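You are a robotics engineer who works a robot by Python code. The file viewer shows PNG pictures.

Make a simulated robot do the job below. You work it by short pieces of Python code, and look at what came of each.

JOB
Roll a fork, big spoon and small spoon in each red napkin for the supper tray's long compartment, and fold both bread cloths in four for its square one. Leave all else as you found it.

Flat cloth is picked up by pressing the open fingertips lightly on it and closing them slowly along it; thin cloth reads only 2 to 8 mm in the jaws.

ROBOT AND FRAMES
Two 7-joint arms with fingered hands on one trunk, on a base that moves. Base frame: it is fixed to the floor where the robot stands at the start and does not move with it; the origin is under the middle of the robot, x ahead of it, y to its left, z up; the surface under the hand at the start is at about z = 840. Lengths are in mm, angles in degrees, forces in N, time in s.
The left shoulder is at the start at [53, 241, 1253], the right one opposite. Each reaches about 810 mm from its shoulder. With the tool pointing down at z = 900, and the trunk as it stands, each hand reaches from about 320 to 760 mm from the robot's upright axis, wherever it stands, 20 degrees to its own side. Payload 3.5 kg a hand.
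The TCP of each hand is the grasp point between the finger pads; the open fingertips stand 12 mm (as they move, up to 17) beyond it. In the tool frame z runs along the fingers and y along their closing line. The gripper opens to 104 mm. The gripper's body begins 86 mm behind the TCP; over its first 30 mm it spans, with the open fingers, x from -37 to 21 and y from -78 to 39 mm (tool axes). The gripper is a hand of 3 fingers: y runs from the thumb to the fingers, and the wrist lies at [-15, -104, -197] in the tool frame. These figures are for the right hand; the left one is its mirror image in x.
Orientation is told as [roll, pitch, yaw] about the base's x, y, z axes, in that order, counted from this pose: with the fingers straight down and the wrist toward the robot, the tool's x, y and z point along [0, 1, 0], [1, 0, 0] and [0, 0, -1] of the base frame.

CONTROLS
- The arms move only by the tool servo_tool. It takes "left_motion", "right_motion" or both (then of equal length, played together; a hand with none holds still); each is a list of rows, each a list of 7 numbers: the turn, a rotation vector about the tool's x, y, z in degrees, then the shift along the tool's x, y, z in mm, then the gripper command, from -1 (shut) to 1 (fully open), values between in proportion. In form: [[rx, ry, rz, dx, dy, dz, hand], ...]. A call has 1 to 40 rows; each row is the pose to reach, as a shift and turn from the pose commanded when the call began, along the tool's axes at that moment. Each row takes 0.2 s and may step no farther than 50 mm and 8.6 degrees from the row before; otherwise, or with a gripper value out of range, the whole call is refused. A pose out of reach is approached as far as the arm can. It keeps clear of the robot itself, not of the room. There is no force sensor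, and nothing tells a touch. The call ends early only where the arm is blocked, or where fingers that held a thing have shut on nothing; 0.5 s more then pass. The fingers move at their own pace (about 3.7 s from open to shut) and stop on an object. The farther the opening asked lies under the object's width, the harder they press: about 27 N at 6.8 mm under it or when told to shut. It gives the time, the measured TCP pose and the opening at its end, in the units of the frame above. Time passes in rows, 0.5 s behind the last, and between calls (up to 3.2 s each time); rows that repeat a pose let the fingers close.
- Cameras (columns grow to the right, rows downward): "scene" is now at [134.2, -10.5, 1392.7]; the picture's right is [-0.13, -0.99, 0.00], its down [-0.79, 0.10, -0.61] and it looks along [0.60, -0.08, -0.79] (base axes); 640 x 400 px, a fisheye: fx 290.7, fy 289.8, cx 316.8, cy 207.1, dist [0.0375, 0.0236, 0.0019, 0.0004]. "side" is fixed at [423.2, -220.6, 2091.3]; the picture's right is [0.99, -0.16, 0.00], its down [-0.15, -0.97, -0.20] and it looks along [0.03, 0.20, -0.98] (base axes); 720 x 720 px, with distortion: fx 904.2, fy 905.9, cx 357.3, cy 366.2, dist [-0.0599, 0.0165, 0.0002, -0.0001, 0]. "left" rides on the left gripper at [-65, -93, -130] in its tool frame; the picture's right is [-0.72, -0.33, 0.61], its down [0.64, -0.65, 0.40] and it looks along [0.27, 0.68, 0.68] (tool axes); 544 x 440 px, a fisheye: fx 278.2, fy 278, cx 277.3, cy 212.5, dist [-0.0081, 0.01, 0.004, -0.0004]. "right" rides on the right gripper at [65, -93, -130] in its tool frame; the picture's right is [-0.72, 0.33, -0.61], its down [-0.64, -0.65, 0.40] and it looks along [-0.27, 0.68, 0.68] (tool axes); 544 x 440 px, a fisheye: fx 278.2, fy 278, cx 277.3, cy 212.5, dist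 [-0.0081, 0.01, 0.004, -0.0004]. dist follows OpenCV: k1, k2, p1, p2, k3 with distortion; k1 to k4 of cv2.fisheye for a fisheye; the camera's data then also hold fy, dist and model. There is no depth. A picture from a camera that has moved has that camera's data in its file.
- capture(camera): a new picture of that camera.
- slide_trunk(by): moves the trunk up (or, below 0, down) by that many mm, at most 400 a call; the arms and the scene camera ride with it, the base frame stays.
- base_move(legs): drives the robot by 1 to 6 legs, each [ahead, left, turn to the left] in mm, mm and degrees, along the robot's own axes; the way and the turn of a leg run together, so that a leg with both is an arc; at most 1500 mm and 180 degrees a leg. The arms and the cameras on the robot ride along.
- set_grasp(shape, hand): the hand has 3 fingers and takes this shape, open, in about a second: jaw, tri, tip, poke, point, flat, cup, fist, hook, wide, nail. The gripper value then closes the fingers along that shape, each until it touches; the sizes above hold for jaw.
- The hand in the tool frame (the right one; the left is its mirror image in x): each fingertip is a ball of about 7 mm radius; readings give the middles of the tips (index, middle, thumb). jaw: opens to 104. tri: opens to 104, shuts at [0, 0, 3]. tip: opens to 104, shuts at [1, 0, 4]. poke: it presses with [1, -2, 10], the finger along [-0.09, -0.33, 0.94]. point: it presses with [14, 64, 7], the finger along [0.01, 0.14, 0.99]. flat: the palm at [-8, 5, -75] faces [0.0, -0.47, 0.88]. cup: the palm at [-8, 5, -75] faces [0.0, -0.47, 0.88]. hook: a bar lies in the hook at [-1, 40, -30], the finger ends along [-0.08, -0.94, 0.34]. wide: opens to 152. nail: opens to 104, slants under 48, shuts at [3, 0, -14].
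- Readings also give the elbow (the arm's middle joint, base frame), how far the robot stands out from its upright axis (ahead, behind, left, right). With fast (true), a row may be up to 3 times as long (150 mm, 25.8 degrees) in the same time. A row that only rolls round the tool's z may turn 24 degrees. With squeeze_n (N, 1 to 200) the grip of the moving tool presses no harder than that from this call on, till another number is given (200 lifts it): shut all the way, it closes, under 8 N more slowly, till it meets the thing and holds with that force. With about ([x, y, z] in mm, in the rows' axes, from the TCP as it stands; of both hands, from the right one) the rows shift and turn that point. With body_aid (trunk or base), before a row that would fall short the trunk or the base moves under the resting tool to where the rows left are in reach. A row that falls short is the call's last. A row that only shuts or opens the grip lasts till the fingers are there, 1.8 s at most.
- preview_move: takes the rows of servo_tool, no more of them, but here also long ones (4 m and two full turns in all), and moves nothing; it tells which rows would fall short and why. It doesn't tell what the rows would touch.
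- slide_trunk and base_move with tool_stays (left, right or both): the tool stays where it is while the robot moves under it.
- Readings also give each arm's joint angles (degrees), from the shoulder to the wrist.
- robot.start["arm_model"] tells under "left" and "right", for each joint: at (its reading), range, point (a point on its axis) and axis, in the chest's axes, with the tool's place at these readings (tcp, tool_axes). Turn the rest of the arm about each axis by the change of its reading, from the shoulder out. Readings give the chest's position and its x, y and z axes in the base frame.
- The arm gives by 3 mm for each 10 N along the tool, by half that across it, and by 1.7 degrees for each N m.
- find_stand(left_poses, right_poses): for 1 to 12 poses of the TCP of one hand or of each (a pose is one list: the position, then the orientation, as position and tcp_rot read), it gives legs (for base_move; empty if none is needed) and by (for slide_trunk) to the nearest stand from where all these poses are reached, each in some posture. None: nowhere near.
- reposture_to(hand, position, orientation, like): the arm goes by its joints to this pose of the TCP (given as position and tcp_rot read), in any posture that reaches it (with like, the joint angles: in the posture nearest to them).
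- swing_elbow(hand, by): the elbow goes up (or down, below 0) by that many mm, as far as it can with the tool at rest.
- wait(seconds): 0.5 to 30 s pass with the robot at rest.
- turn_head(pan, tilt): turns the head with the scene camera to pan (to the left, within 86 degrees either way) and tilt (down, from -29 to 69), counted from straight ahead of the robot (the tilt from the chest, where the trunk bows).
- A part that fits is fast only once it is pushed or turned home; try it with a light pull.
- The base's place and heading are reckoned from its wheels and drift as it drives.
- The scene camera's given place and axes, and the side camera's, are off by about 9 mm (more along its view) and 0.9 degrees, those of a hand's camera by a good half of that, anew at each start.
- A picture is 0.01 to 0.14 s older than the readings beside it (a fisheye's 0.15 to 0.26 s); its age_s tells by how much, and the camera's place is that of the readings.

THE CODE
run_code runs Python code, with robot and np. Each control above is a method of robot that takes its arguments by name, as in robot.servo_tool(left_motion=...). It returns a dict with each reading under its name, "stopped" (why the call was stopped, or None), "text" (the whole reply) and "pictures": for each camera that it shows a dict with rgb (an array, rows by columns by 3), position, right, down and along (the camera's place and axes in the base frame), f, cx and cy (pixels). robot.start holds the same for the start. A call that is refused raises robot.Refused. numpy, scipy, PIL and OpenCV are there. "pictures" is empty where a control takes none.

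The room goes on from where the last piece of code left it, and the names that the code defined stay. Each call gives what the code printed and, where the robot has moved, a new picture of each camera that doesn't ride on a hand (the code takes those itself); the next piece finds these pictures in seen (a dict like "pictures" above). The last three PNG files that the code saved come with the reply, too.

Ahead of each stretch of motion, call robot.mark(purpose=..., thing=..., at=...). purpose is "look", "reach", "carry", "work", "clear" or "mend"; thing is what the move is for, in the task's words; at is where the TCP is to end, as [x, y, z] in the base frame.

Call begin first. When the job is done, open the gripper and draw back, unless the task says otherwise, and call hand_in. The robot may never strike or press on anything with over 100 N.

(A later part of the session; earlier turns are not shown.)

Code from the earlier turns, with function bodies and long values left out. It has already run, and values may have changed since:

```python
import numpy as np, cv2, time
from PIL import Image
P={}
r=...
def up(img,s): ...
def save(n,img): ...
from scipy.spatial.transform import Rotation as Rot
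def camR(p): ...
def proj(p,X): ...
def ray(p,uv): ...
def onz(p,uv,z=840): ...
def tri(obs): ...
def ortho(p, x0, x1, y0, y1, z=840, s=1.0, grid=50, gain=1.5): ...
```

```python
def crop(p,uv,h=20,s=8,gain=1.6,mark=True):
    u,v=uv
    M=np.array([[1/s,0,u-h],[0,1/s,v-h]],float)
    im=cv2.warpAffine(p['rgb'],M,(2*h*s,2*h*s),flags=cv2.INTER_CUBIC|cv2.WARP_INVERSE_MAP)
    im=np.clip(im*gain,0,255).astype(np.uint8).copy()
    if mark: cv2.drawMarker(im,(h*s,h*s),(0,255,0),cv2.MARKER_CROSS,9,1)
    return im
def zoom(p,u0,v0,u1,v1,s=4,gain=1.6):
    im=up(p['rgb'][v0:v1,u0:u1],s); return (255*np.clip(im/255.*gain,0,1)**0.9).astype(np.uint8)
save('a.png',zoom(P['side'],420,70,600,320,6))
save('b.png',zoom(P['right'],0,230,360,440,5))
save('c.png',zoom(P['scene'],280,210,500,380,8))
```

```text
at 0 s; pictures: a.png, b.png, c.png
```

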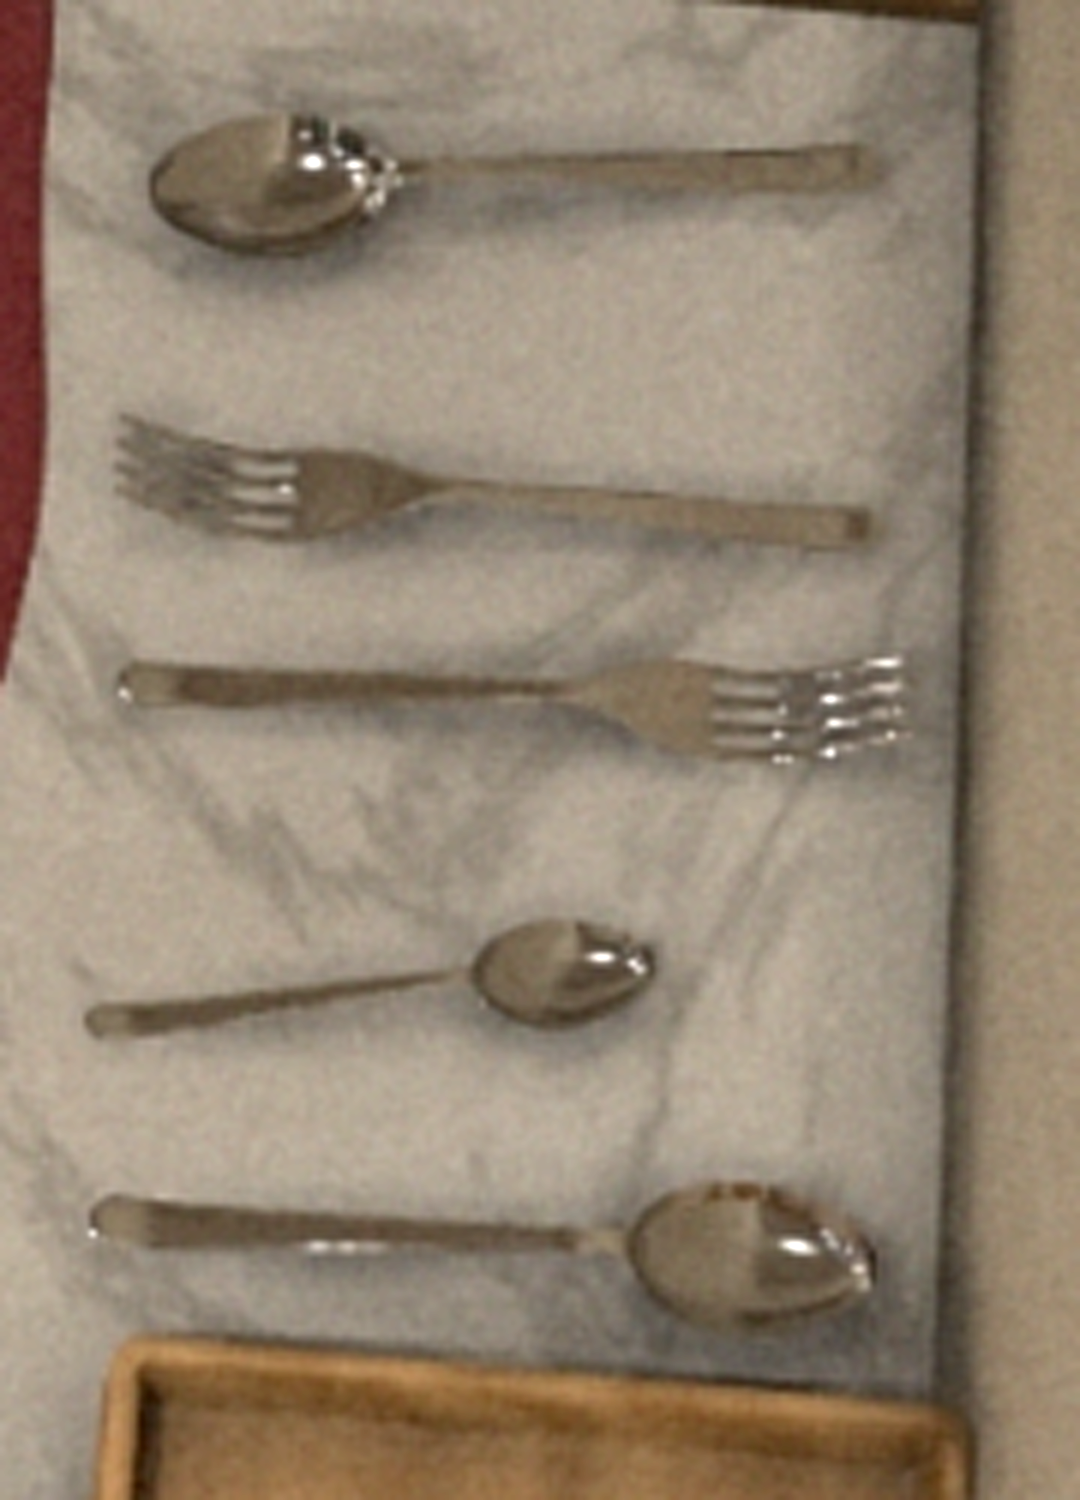

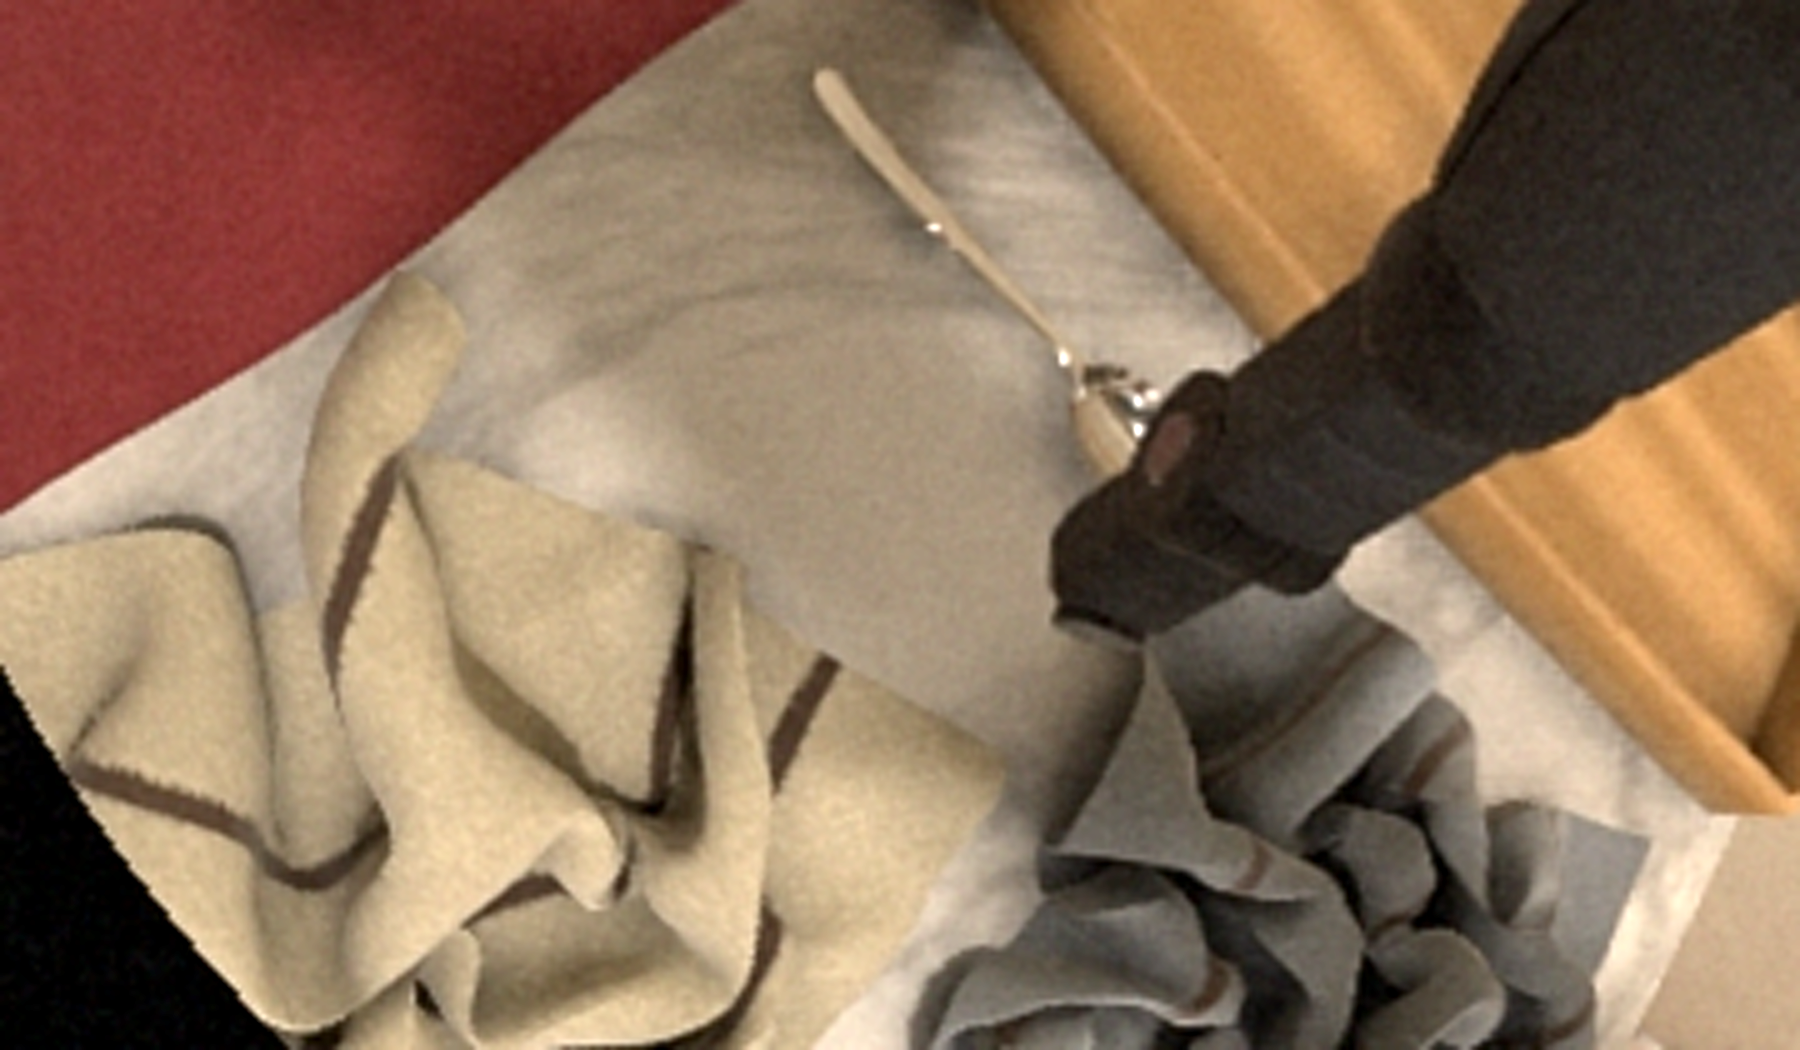

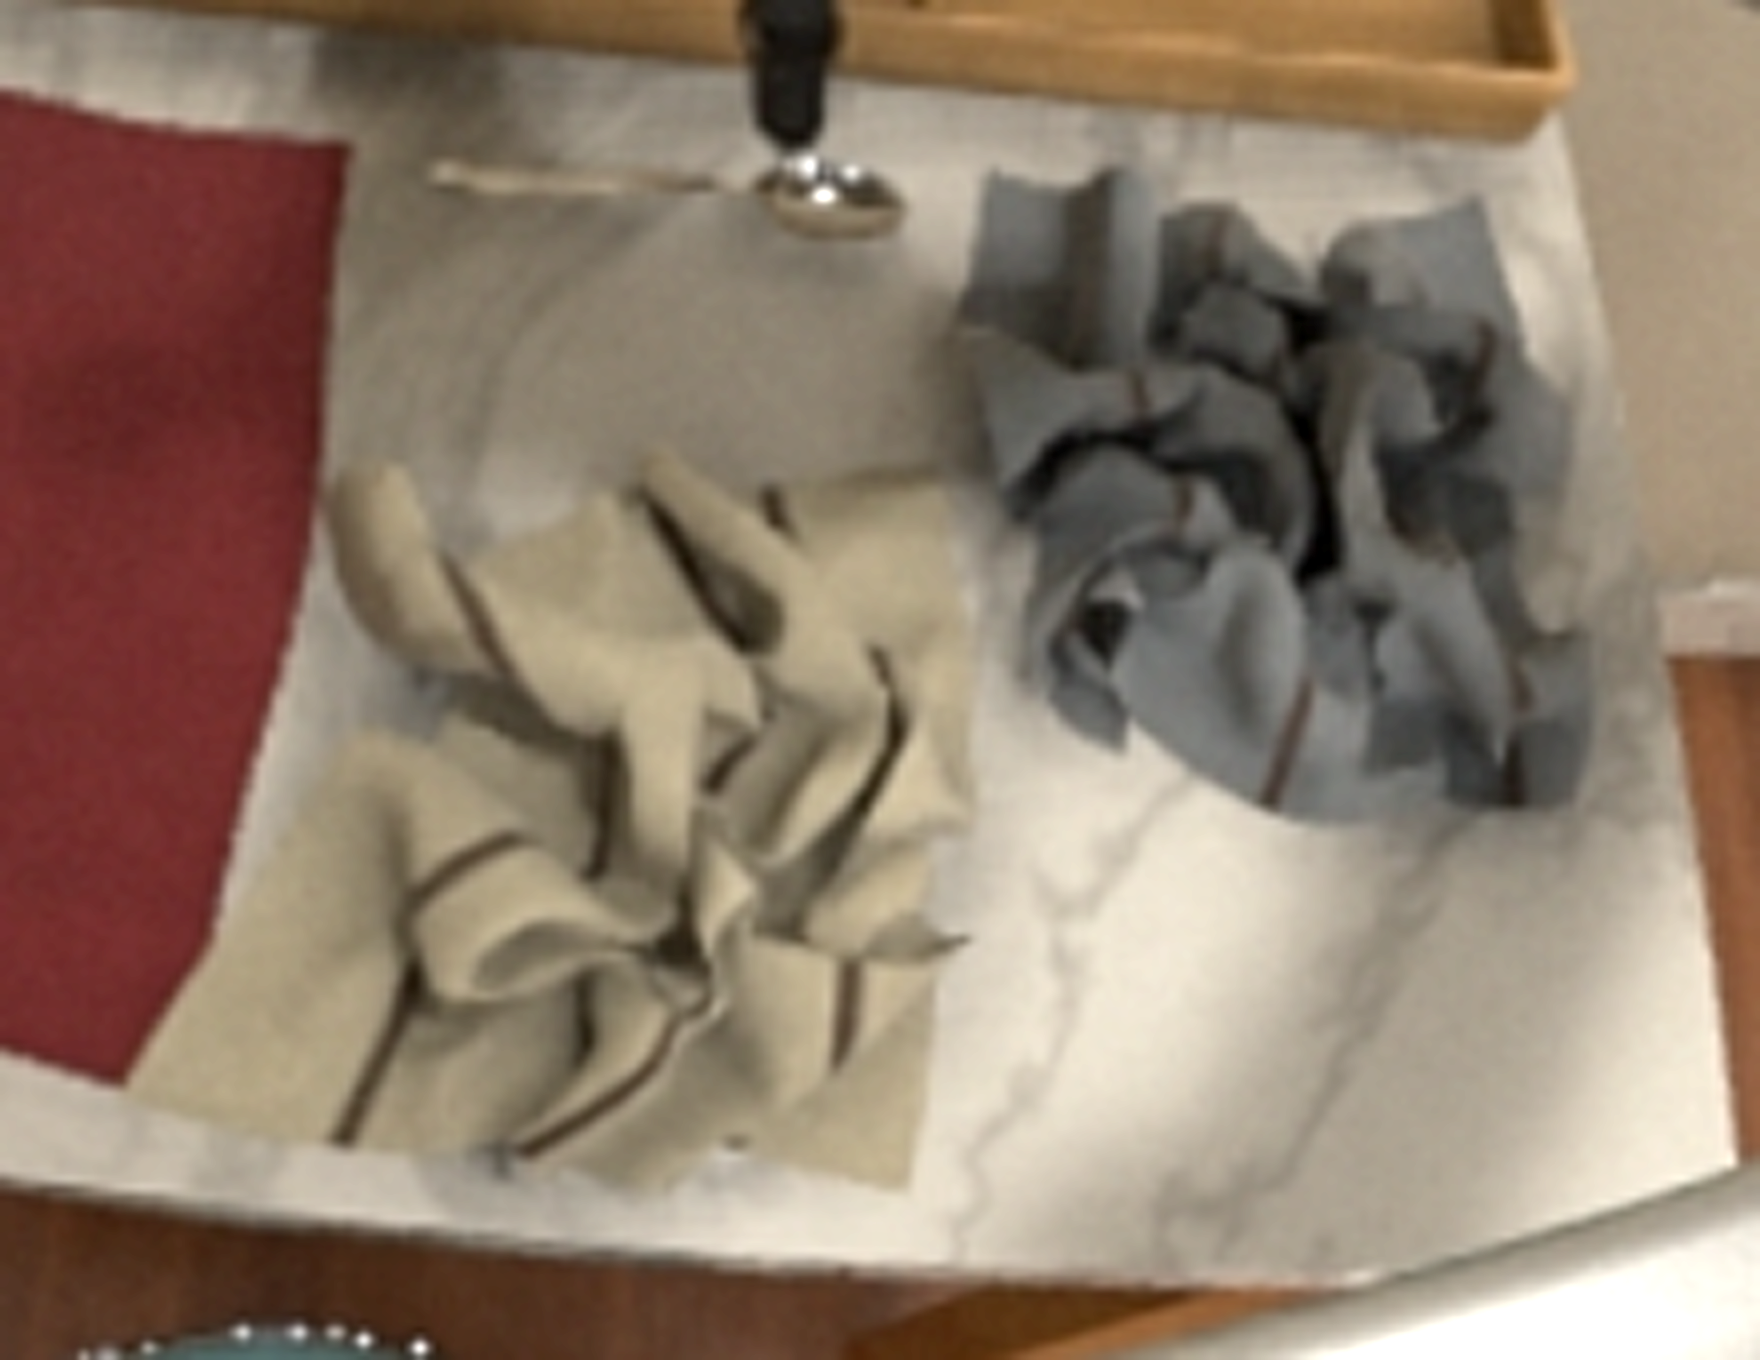

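```python
from scipy.optimize import least_squares
from scipy.spatial import cKDTree
from scipy.ndimage import map_coordinates, gaussian_filter
TH=np.radians(-13.6)
U=np.array([np.cos(TH),np.sin(TH),0]);V=np.array([-np.sin(TH),np.cos(TH),0]);Z=np.array([0,0,1.])
RT=np.array([U,V,Z]).T
def T2B(p): return np.asarray(p,float)@RT.T
def B2T(p): return np.asarray(p,float)@RT
# corner guesses (base xy from side ortho)
G={'R_fl':(571,186),'R_fr':(501,-83),'R_nr':(237,7),'R_nl':(302,258),'L_fr':(574,210),'L_fl':(644,479),'L_nl':(374,555),'L_nr':(305,283),
 'tab_nl':(350,565),'be_fr':(376,-227),'be_nr':(184,-173),'gr_fr':(432,-429),'gr_fl':(467,-272)}
rows=[]
for c in ['side','scene','left','right']:
    row=[]
    for k,g in G.items():
        uv=proj(P[c],[g[0],g[1],845])
        im=crop(P[c],np.round(uv),h=14,s=5)
        cv2.putText(im,k,(2,12),0,0.45,(255,255,0),1); cv2.putText(im,'%d,%d'%tuple(np.round(uv)),(2,135),0,0.45,(255,255,0),1)
        row.append(im)
    rows.append(np.hstack(row))
save('a.png',np.vstack(rows))
```

```text
at 0 s; pictures: a.png
```

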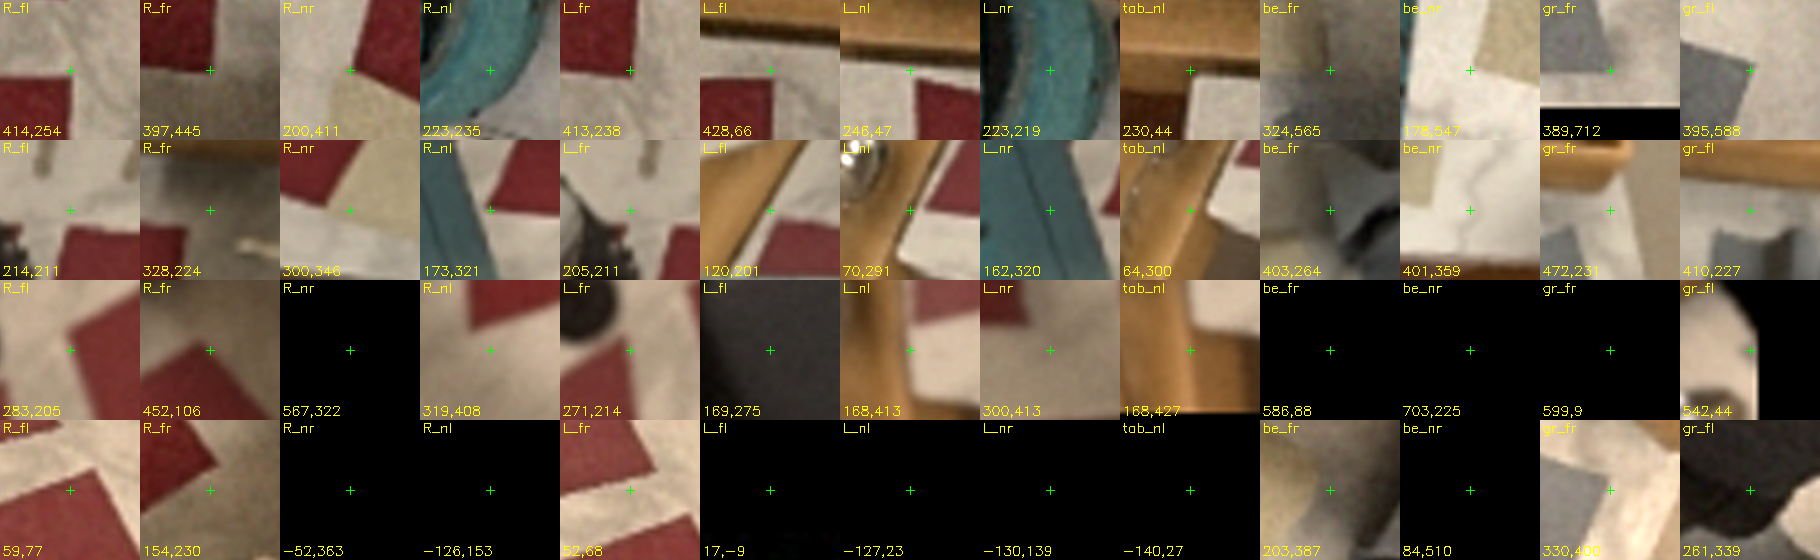

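```python
def redmask(rgb):
    f=cv2.GaussianBlur(rgb.astype(np.float32),(0,0),0.8)
    return ((f[...,0]>1.55*f[...,1])&(f[...,2]>0.8*f[...,1])&(f[...,0]>35)).astype(np.uint8)
def redcontour(p,step=2):
    m=redmask(p['rgb']); m=cv2.morphologyEx(m,cv2.MORPH_OPEN,np.ones((3,3),np.uint8))
    cs,_=cv2.findContours(m,cv2.RETR_EXTERNAL,cv2.CHAIN_APPROX_NONE)
    g=gaussian_filter(p['rgb'][...,1].astype(float),0.5); ms=gaussian_filter(m.astype(float),2.0)
    gy,gx=np.gradient(ms); H,W=g.shape
    pts=[];nrm=[]
    ts=np.linspace(-4,4,33)
    for c in cs:
        if cv2.contourArea(c)<150: continue
        for (x,y) in c[::step,0]:
            if x<6 or y<6 or x>W-7 or y>H-7: continue
            n=-np.array([gx[y,x],gy[y,x]]); 
            if np.linalg.norm(n)<0.15: continue
            n/=np.linalg.norm(n)
            pr=map_coordinates(g,[y+ts*n[1],x+ts*n[0]],order=1)
            a=pr[:6].mean(); b=pr[-6:].mean()
            if b<a*1.8 or b<a+35: continue
            o=p['rgb'][int(round(y+4*n[1])),int(round(x+4*n[0]))].astype(float)
            if o[0]<o[1] or o[0]>1.3*o[1]: continue
            k=np.where(pr>(a+b)/2)[0][0]
            if k==0: continue
            t=ts[k-1]+((a+b)/2-pr[k-1])/(pr[k]-pr[k-1])*0.25
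            pts.append([x+t*n[0],y+t*n[1]]);nrm.append(n)
    return np.array(pts),np.array(nrm)
def corr(p,d,base=None):
    # d: rotvec (deg) and shift (mm) in the camera's own axes
    q=dict(p);M=camR(p)
    q['position']=p['position']+np.asarray(d[3:6])@M
    M2=Rot.from_rotvec(np.radians(d[:3])).as_matrix().T@M
    if base is not None:
        Rz=Rot.from_euler('z',base[2],degrees=True).as_matrix(); c=np.array([450,100,0.])
        q['position']=Rz@(q['position']-c)+c+np.array([base[0],base[1],0]); M2=M2@Rz.T
    q['right'],q['down'],q['along']=M2
    return q
CN={c:redcontour(P[c]) for c in P}
cams=['side','scene','left','right']
SIG={'side':[.55]*3+[5,5,10],'scene':[.55]*3+[5,5,10],'left':[.3]*3+[3,3,5],'right':[.3]*3+[3,3,5]}
x=np.zeros(25);x[24]=845
def planepts(x,c):
    q=corr(P[c],x[6*cams.index(c):6*cams.index(c)+6]);pts,n=CN[c]
    A=onz(q,pts,x[24])[:,:2]; t=np.stack([-n[:,1],n[:,0]],-1)
    Tn=onz(q,pts+t*0.5,x[24])[:,:2]-A; N=np.stack([Tn[:,1],-Tn[:,0]],-1);N/=np.linalg.norm(N,axis=1)[:,None]
    o=onz(q,pts+n*0.5,x[24])[:,:2]-A; N*=np.sign((o*N).sum(1))[:,None]
    return A,N
for it,thr in enumerate([20,15,10,6,4,3,3]):
    S={c:planepts(x,c) for c in cams}; pairs=[]
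    for a in range(4):
        for b in range(a):
            A,NA=S[cams[a]];B,NB=S[cams[b]]
            d,j=cKDTree(np.hstack([B,NB*20])).query(np.hstack([A,NA*20])); ok=d<thr+3
            pairs.append((cams[a],cams[b],np.where(ok)[0],j[ok]))
    def res(x):
        S={c:planepts(x,c) for c in cams};r=[]
        for a,b,i,j in pairs: r.append(((S[a][0][i]-S[b][0][j])*S[b][1][j]).sum(1)/2.0)
        for k,c in enumerate(cams): r.append(x[6*k:6*k+6]/np.array(SIG[c]))
        r.append([(x[24]-840)/10])
        return np.concatenate(r)
    s=least_squares(res,x,loss='soft_l1');x=s.x
    print(it,[len(p_[2]) for p_ in pairs],np.std(s.fun[:-25])*2,x[24])
print(np.round(x[:24].reshape(4,6),2)); print(np.round(np.sqrt(np.diag(np.linalg.inv(s.jac.T@s.jac))),2))
CAL={c:x[6*k:6*k+6].copy() for k,c in enumerate(cams)}; ZT=x[24]
def orthoT(p,u0,u1,v0,v1,z=None,s=1.0,grid=50,gain=1.5):
    q=dict(p)
    for k in ['position','right','down','along']: q[k]=B2T(p[k])
    return ortho(q,u0,u1,v0,v1,ZT if z is None else z,s,grid,gain)
Q={c:corr(P[c],CAL[c]) for c in cams}
save('a.png',orthoT(Q['side'],170,790,-400,720,s=1.7))
save('b.png',orthoT(Q['scene'],170,790,-400,720,s=1.7))
```

```text
0 [229, 417, 323, 221, 179, 215] 0.33871169642145804 1097.0736338880747
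1 [253, 464, 465, 221, 221, 221] 0.052662702990164796 1130.9423174497847
2 [253, 465, 465, 221, 221, 221] 0.012722621672537869 1132.169141045145
3 [253, 465, 465, 221, 221, 221] 0.005515159301658781 1132.229602220453
4 [253, 465, 465, 221, 221, 221] 0.005117783025589522 1132.2309211424786
5 [253, 465, 465, 221, 221, 221] 0.0050996525927972875 1132.2310223237664
6 [253, 465, 465, 221, 221, 221] 0.005099466548278581 1132.2310009234152
[[  -0.     -0.     -0.   -112.65   26.22  974.13]
 [   0.     -0.      0.     -4.42   -4.58  332.02]
 [   0.      0.     -0.     64.27 -115.24   -1.94]
 [   0.     -0.      0.    -60.01  -22.66  -12.15]]
[0.55 0.55 0.55 6.94 7.83 7.   0.55 0.55 0.55 7.48 7.86 6.37 0.3  0.3
 0.3  8.25 7.83 5.37 0.3  0.3  0.3  7.39 7.59 6.79 7.4 ]
at 0 s; pictures: a.png, b.png
```

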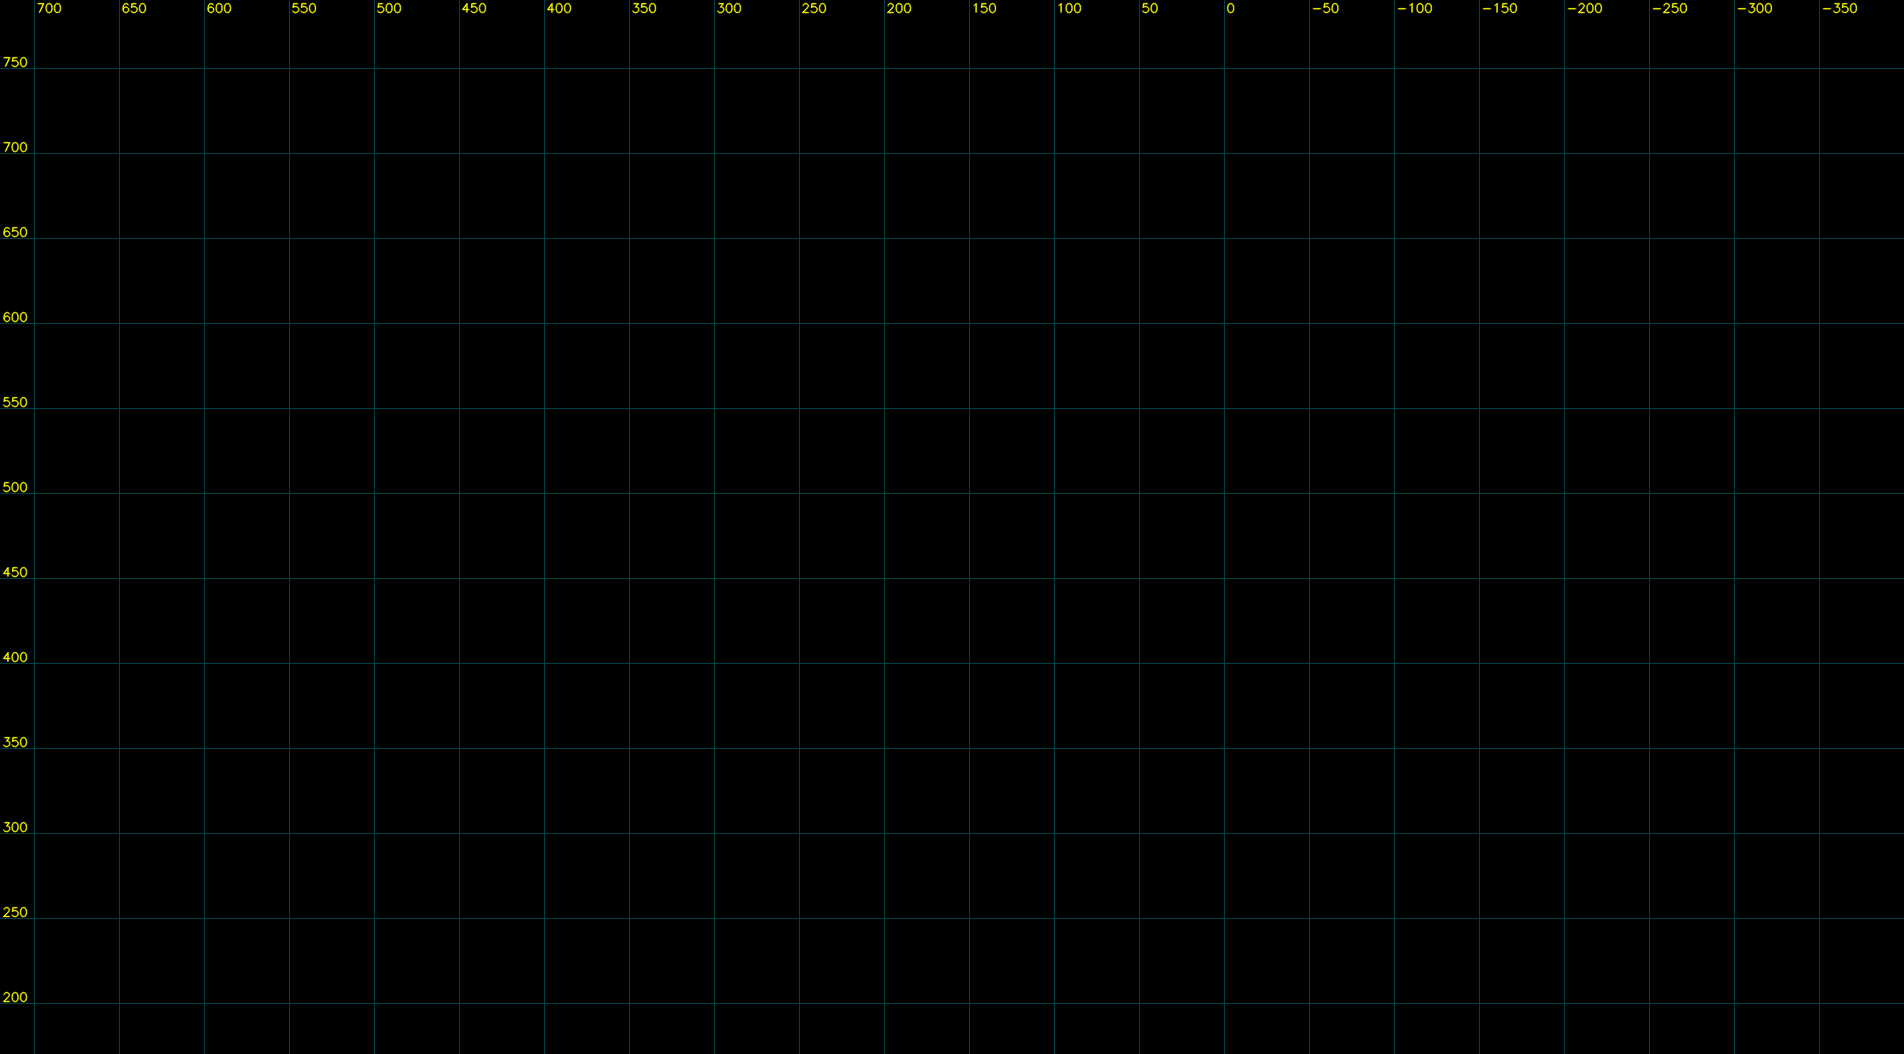

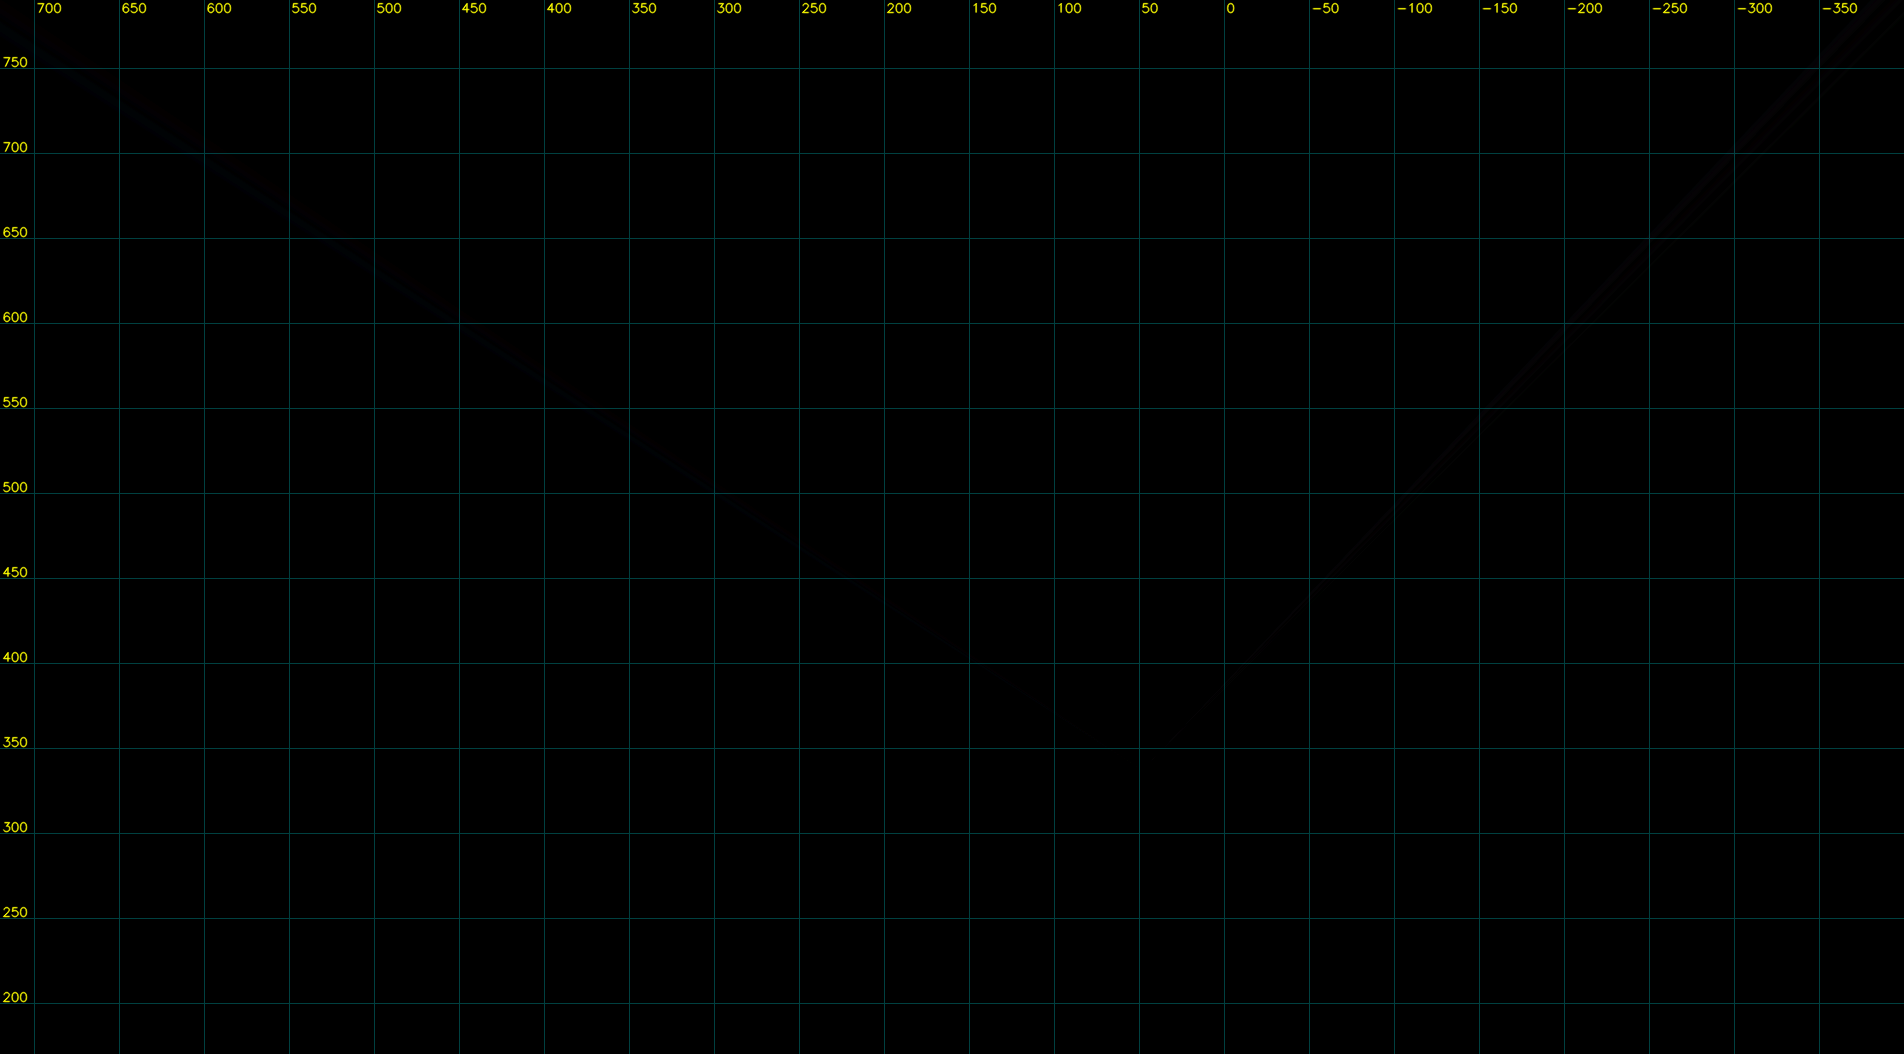

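```python
def rob(r,c=1.0): return np.sign(r)*np.sqrt(2*c*c*(np.sqrt(1+(r/c)**2)-1))
def bundle(views,x0=None,nstand=0,thrs=(20,12,8,5,3,3),extra=None,verbose=True):
    # views: (cam, picture, contour, stand index (0 = start frame))
    x=np.zeros(25+3*nstand);x[24]=845
    if x0 is not None: x[:len(x0)]=x0
    def cp(x,v):
        k=cams.index(v[0]); b=None if (v[0]=='side' or v[3]==0) else x[25+3*(v[3]-1):28+3*(v[3]-1)]
        return corr(v[1],x[6*k:6*k+6],b)
    def pl(x,v):
        q=cp(x,v);pts,n=v[2]
        A=onz(q,pts,x[24])[:,:2]; t=np.stack([-n[:,1],n[:,0]],-1)
        Tn=onz(q,pts+t*0.5,x[24])[:,:2]-A; N=np.stack([Tn[:,1],-Tn[:,0]],-1);N/=np.linalg.norm(N,axis=1)[:,None]
        o=onz(q,pts+n*0.5,x[24])[:,:2]-A; sc=(o*N).sum(1)*2; N*=np.sign(sc)[:,None]
        return A,N,np.abs(sc)
    for thr in thrs:
        S=[pl(x,v) for v in views];pairs=[]
        for a in range(len(views)):
            for b in range(a):
                if len(S[a][0])==0 or len(S[b][0])==0: continue
                d,j=cKDTree(np.hstack([S[b][0],S[b][1]*20])).query(np.hstack([S[a][0],S[a][1]*20]));ok=d<thr+3
                i=np.where(ok)[0];j=j[ok]
                w=S[b][2][j]/np.hypot(S[a][2][i],S[b][2][j])
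                pairs.append((a,b,i,j,w))
        def res(x):
            q=[cp(x,v) for v in views];A=[onz(q[k],v[2][0],x[24]) for k,v in enumerate(views)];r=[]
            for a,b,i,j,w in pairs:
                if len(i): r.append(rob(((proj(q[b],A[a][i])-views[b][2][0][j])*views[b][2][1][j]).sum(1)*w/0.3)*0.35)
            r=[np.concatenate(r)]
            if extra is not None: r.append(extra(x,cp))
            for k,c in enumerate(cams): r.append(x[6*k:6*k+6]/np.array(SIG[c]))
            r.append([(x[24]-840)/10]); r.append(x[25:]/np.tile([15,15,2],nstand))
            return np.concatenate(r)
        s=least_squares(res,x);x=s.x
    if verbose:
        n=sum(len(p_[2]) for p_ in pairs)
        print(n,'rms px',np.std(s.fun[:n])/0.35*0.3,'zt',x[24],'stands',np.round(x[25:],2))
        print(np.round(x[:24].reshape(4,6),2)); print(np.round(np.sqrt(np.diag(np.linalg.inv(s.jac.T@s.jac))),2))
    return x
VIEWS=[(c,P[c],CN[c],0) for c in cams]
X0=bundle(VIEWS)
CAL={c:X0[6*k:6*k+6].copy() for k,c in enumerate(cams)}; ZT=X0[24]
Q={c:corr(P[c],CAL[c]) for c in cams}
save('a.png',orthoT(Q['side'],170,790,-400,720,s=1.7))
save('b.png',orthoT(Q['scene'],170,790,-400,720,s=1.7))
```

```text
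1405 rms px 0.1468300895398358 zt 843.4449862779599 stands []
[[ 0.000e+00  2.700e-01  4.200e-01 -1.220e+00 -2.730e+00  3.640e+00]
 [ 3.400e-01  4.300e-01  1.000e-02  2.350e+00 -7.620e+00 -1.415e+01]
 [-2.700e-01  1.500e-01  2.100e-01 -7.000e-01 -3.500e-01  1.920e+00]
 [ 4.000e-02 -1.500e-01 -2.600e-01 -2.060e+00  2.810e+00  2.330e+00]]
[0.2  0.2  0.19 4.14 4.12 8.37 0.2  0.19 0.16 2.42 2.74 3.69 0.17 0.13
 0.14 2.14 2.21 3.04 0.22 0.25 0.18 2.15 2.15 3.28 4.22]
at 0 s; pictures: a.png, b.png
```

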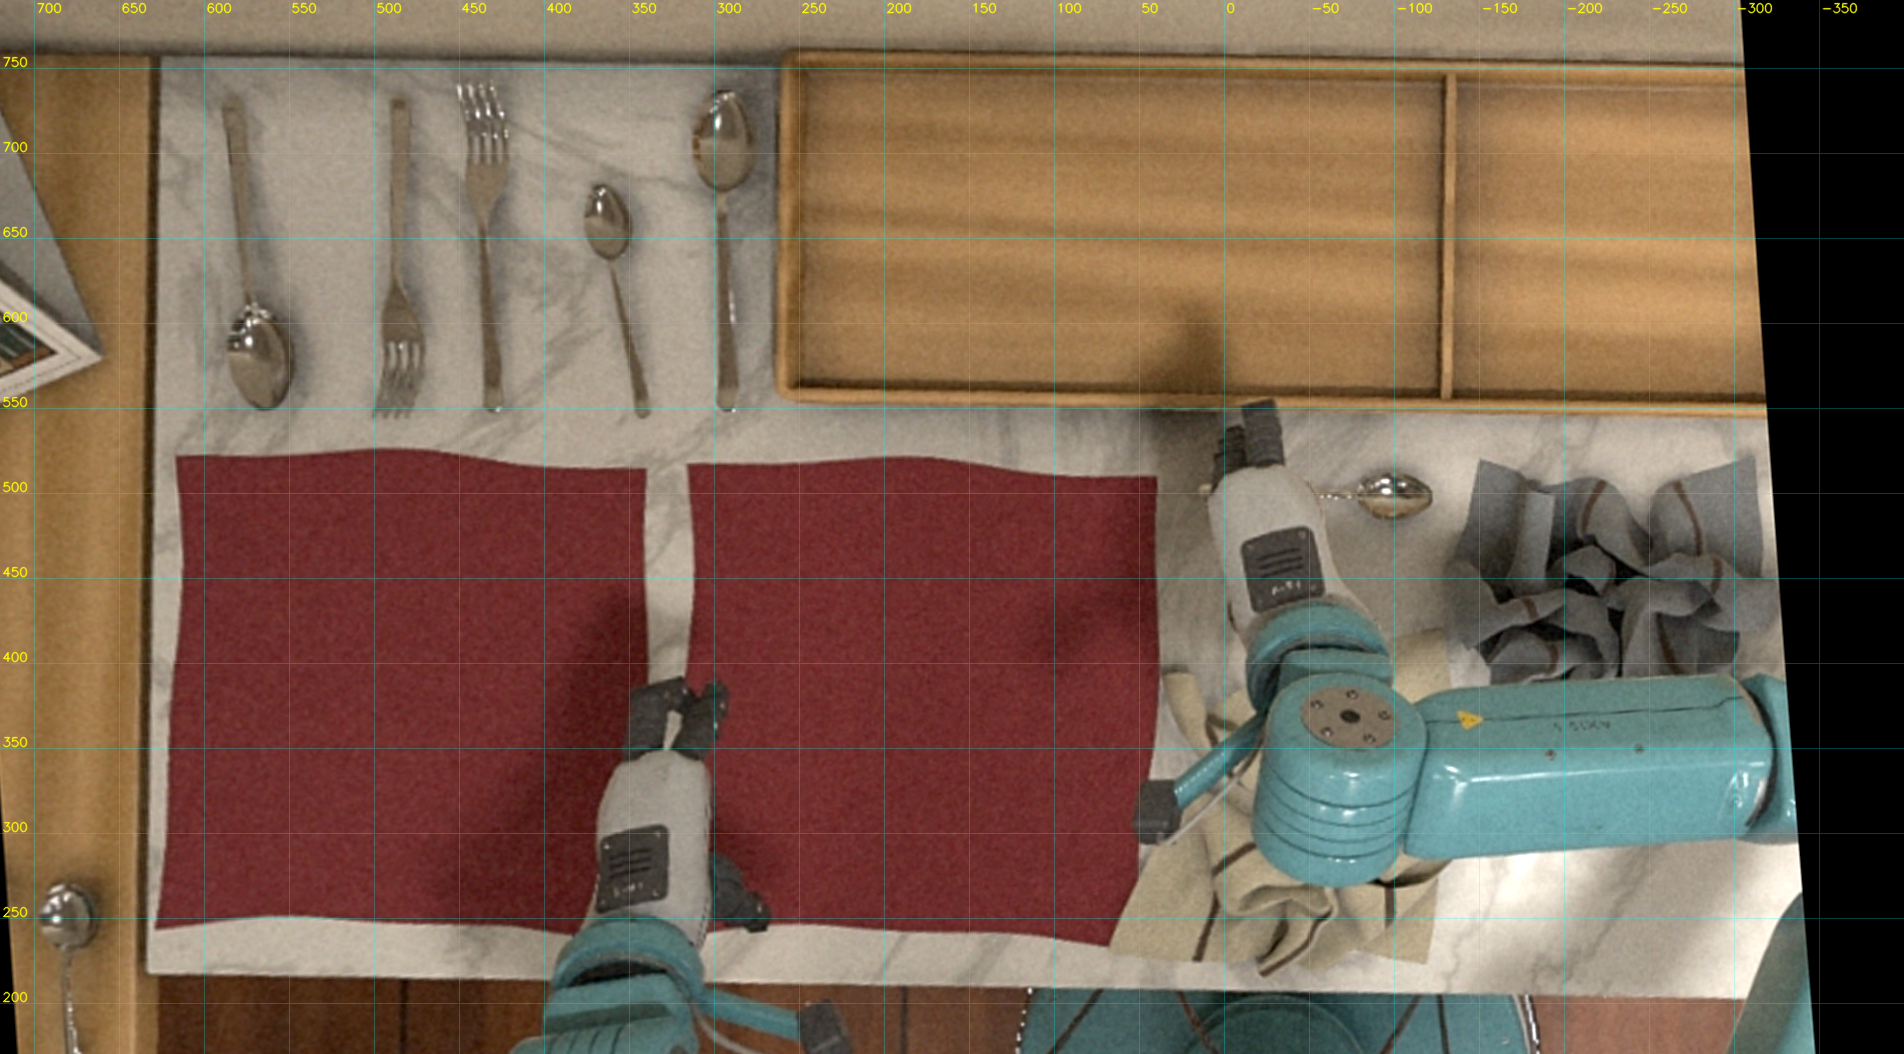

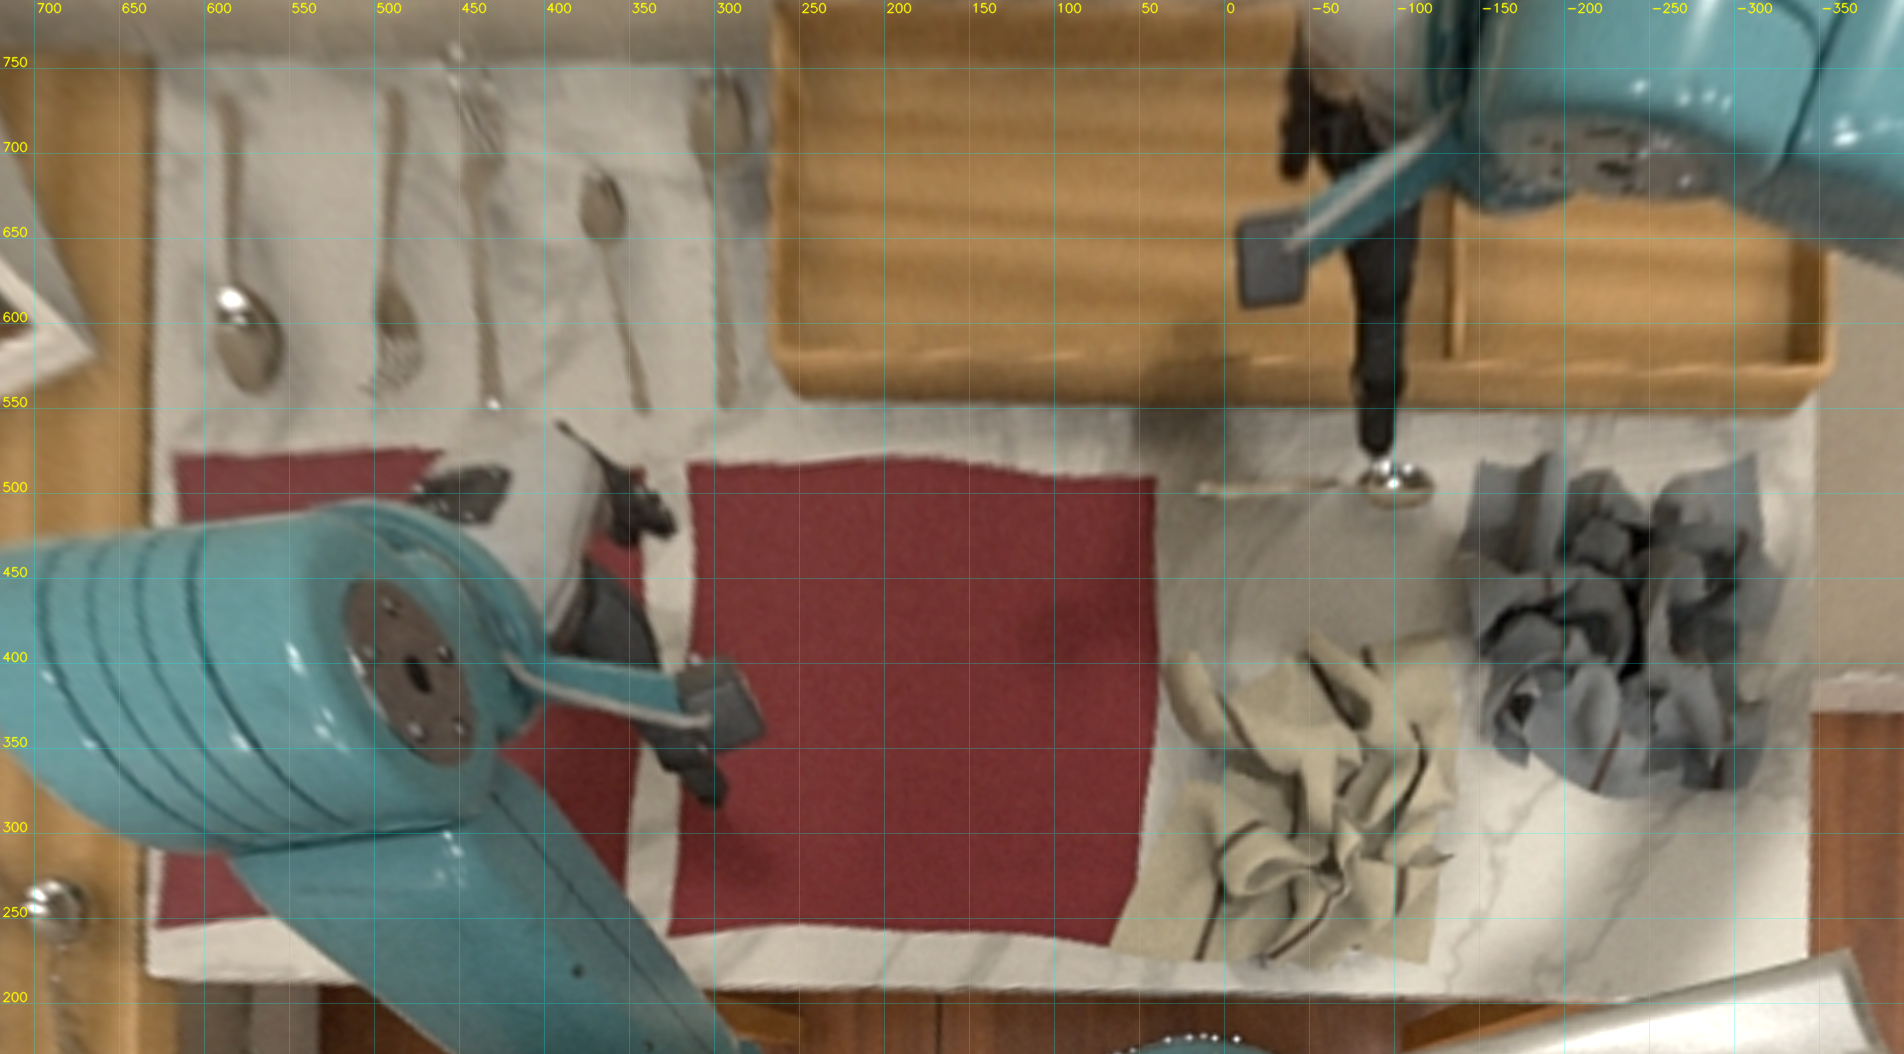

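```python
TH=np.radians(-14.5)
U=np.array([np.cos(TH),np.sin(TH),0]);V=np.array([-np.sin(TH),np.cos(TH),0]);RT=np.array([U,V,Z]).T
R0=np.array([[0,1,0],[1,0,0],[0,0,-1.]]).T
def Rrpy(rpy): return Rot.from_euler('xyz',rpy,degrees=True).as_matrix()@R0
def rpyR(R): return Rot.from_matrix(R@R0.T).as_euler('xyz',degrees=True)
def RTab(yaw=0,pitch=0,roll=0):
    # orientation in table axes: yaw about z first, then pitch about the table's v (+ = fingers point back to the robot), roll about u
    return RT@Rot.from_euler('x',roll,degrees=True).as_matrix()@Rot.from_euler('y',pitch,degrees=True).as_matrix()@Rot.from_euler('z',yaw,degrees=True).as_matrix()@R0
AM=robot.start['arm_model']
def fk(h,q):
    m=AM[h];R=np.eye(3);t=np.zeros(3);pts=[];axs=[]
    for i in range(7):
        a=np.array(m['axis'][i]);a=a/np.linalg.norm(a);p=np.array(m['point'][i])
        pts.append(R@p+t);axs.append(R@a)
        Ri=Rot.from_rotvec(a*np.radians(q[i]-m['at'][i])).as_matrix()
        t=R@(p-Ri@p)+t;R=R@Ri
    return R@np.array(m['tcp'])+t,R@np.array(m['tool_axes']).T,np.array(pts),np.array(axs)
def ik(h,p,R,q0,iters=60):
    q=np.array(q0,float);lo,hi=np.array(AM[h]['range']).T
    for _ in range(iters):
        pp,RR,pts,axs=fk(h,q)
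        e=np.concatenate([(p-pp)/300,Rot.from_matrix(R@RR.T).as_rotvec()])
        J=np.vstack([np.cross(axs,pp-pts).T/300,axs.T])
        mid=(lo+hi)/2;g=-((q-mid)/((hi-lo)/2))**7*0.15
        w=np.ones(7)
        for _2 in range(3):
            Jw=J*w;Ji=Jw.T@np.linalg.inv(Jw@Jw.T+1e-4*np.eye(6))
            dq=(Ji@e+(np.eye(7)-Ji@Jw)@g)*w
            bad=((q+np.degrees(dq)>hi)&(q>hi-.5))|((q+np.degrees(dq)<lo)&(q<lo+.5))
            if not bad.any(): break
            w[bad]=0
        dq*=min(1,0.3/(np.abs(dq).max()+1e-9))
        q=np.clip(q+np.degrees(dq),lo,hi)
    pp,RR,pts,axs=fk(h,q)
    err=np.linalg.norm(p-pp)+5*np.degrees(np.linalg.norm(Rot.from_matrix(R@RR.T).as_rotvec()))
    return q,err,min((q-lo).min(),(hi-q).min()),pts
CH=np.array(robot.start['chest axes']).T
def chest(su,sv,dz=0,head=0):
    Rb=RT@Rot.from_euler('z',head,degrees=True).as_matrix()
    return T2B([su,sv,0])+Rb@np.array([32.5,0,1255.3+dz]),Rb@CH
QN={'right':[50,40,-50,110,35,-85,60],'left':[50,40,50,110,-35,-85,-60]}
print(fk('left',QN['left'])[0],fk('right',QN['right'])[0])
print(fk('left',[61.3,43,-59.8,130.1,37.9,-98.3,69])[0],fk('right',[61.3,43,-59.8,130.1,37.9,-98.3,69])[0])
```

```text
[146.57459734 770.76966499  38.74882386] [ 504.49090183 -189.37566923 -255.1672983 ]
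[ 431.67697393  159.05098308 -196.46667254] [ 431.65590131 -159.00790275 -196.59019778]
at 0 s; pictures: none, as the robot has not moved
```

```python
QN=[50,40,-50,110,35,-85,60]
SEEDS=[QN,[61,43,-60,130,38,-98,69],[40,70,-70,90,60,-60,20],[30,20,-20,100,0,-80,0]]
def reach(h,pT,R,su,sv,dz=0,head=0):
    c,Rc=chest(su,sv,dz,head);p=Rc.T@(T2B(pT)-c);Rr=Rc.T@R;best=None
    for s0 in SEEDS[:2]:
        q,e,m,pts=ik(h,p,Rr,s0,30)
        sc=m if e<3 else -e
        if best is None or sc>best[0]: best=(sc,q,B2T(pts@Rc.T+c))
        if sc>10: break
    return best
t0=time.time()
for dz in (0,):
  for yaw,lat in ((0,-95),(0,0),(90,0),(90,150)):
    print('dz',dz,'yaw',yaw,'lat',lat)
    for pitch in ((-60,-30,0,20,40,60) if yaw==0 else (0,)):
        print('  pitch',pitch,[int(reach('right',[d,lat,853],RTab(yaw,pitch),0,0,dz)[0]) for d in range(250,800,50)])
print(time.time()-t0)
```

```text
dz 0 yaw 0 lat -95
  pitch -60 [28, 32, 36, 41, 45, 44, 40, 35, 28, -23, -92]
  pitch -30 [16, 18, 21, 26, 32, 40, 46, 42, 36, 29, -26]
  pitch 0 [5, 10, 16, 24, 31, 37, 43, 38, 30, -17, -82]
  pitch 20 [9, 16, 21, 25, 28, 32, 36, 27, -39, -103, -159]
  pitch 40 [21, 22, 23, 24, 25, 27, -10, -75, -130, -181, -230]
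  pitch 60 [23, 22, 21, 20, 18, -49, -106, -158, -209, -259, -310]
dz 0 yaw 0 lat 0
  pitch -60 [26, 29, 32, 33, 32, 29, 25, 20, -8, -63, -115]
  pitch -30 [28, 28, 30, 32, 36, 34, 31, 28, 22, 5, -58]
  pitch 0 [10, 10, 15, 20, 27, 32, 29, 23, 10, -54, -111]
  pitch 20 [10, 14, 19, 22, 27, 28, 21, -13, -77, -133, -185]
  pitch 40 [21, 22, 23, 24, 25, 14, -49, -108, -159, -209, -258]
  pitch 60 [23, 22, 21, 19, -26, -84, -137, -188, -238, -288, -338]
dz 0 yaw 90 lat 0
  pitch 0 [20, 28, 38, 48, 43, 36, 25, -48, -100, -160, -211]
dz 0 yaw 90 lat 150
  pitch 0 [27, 26, 25, 22, 16, 3, -68, -122, -152, -230, -276]
1.409618854522705
at 0 s; pictures: none, as the robot has not moved
```

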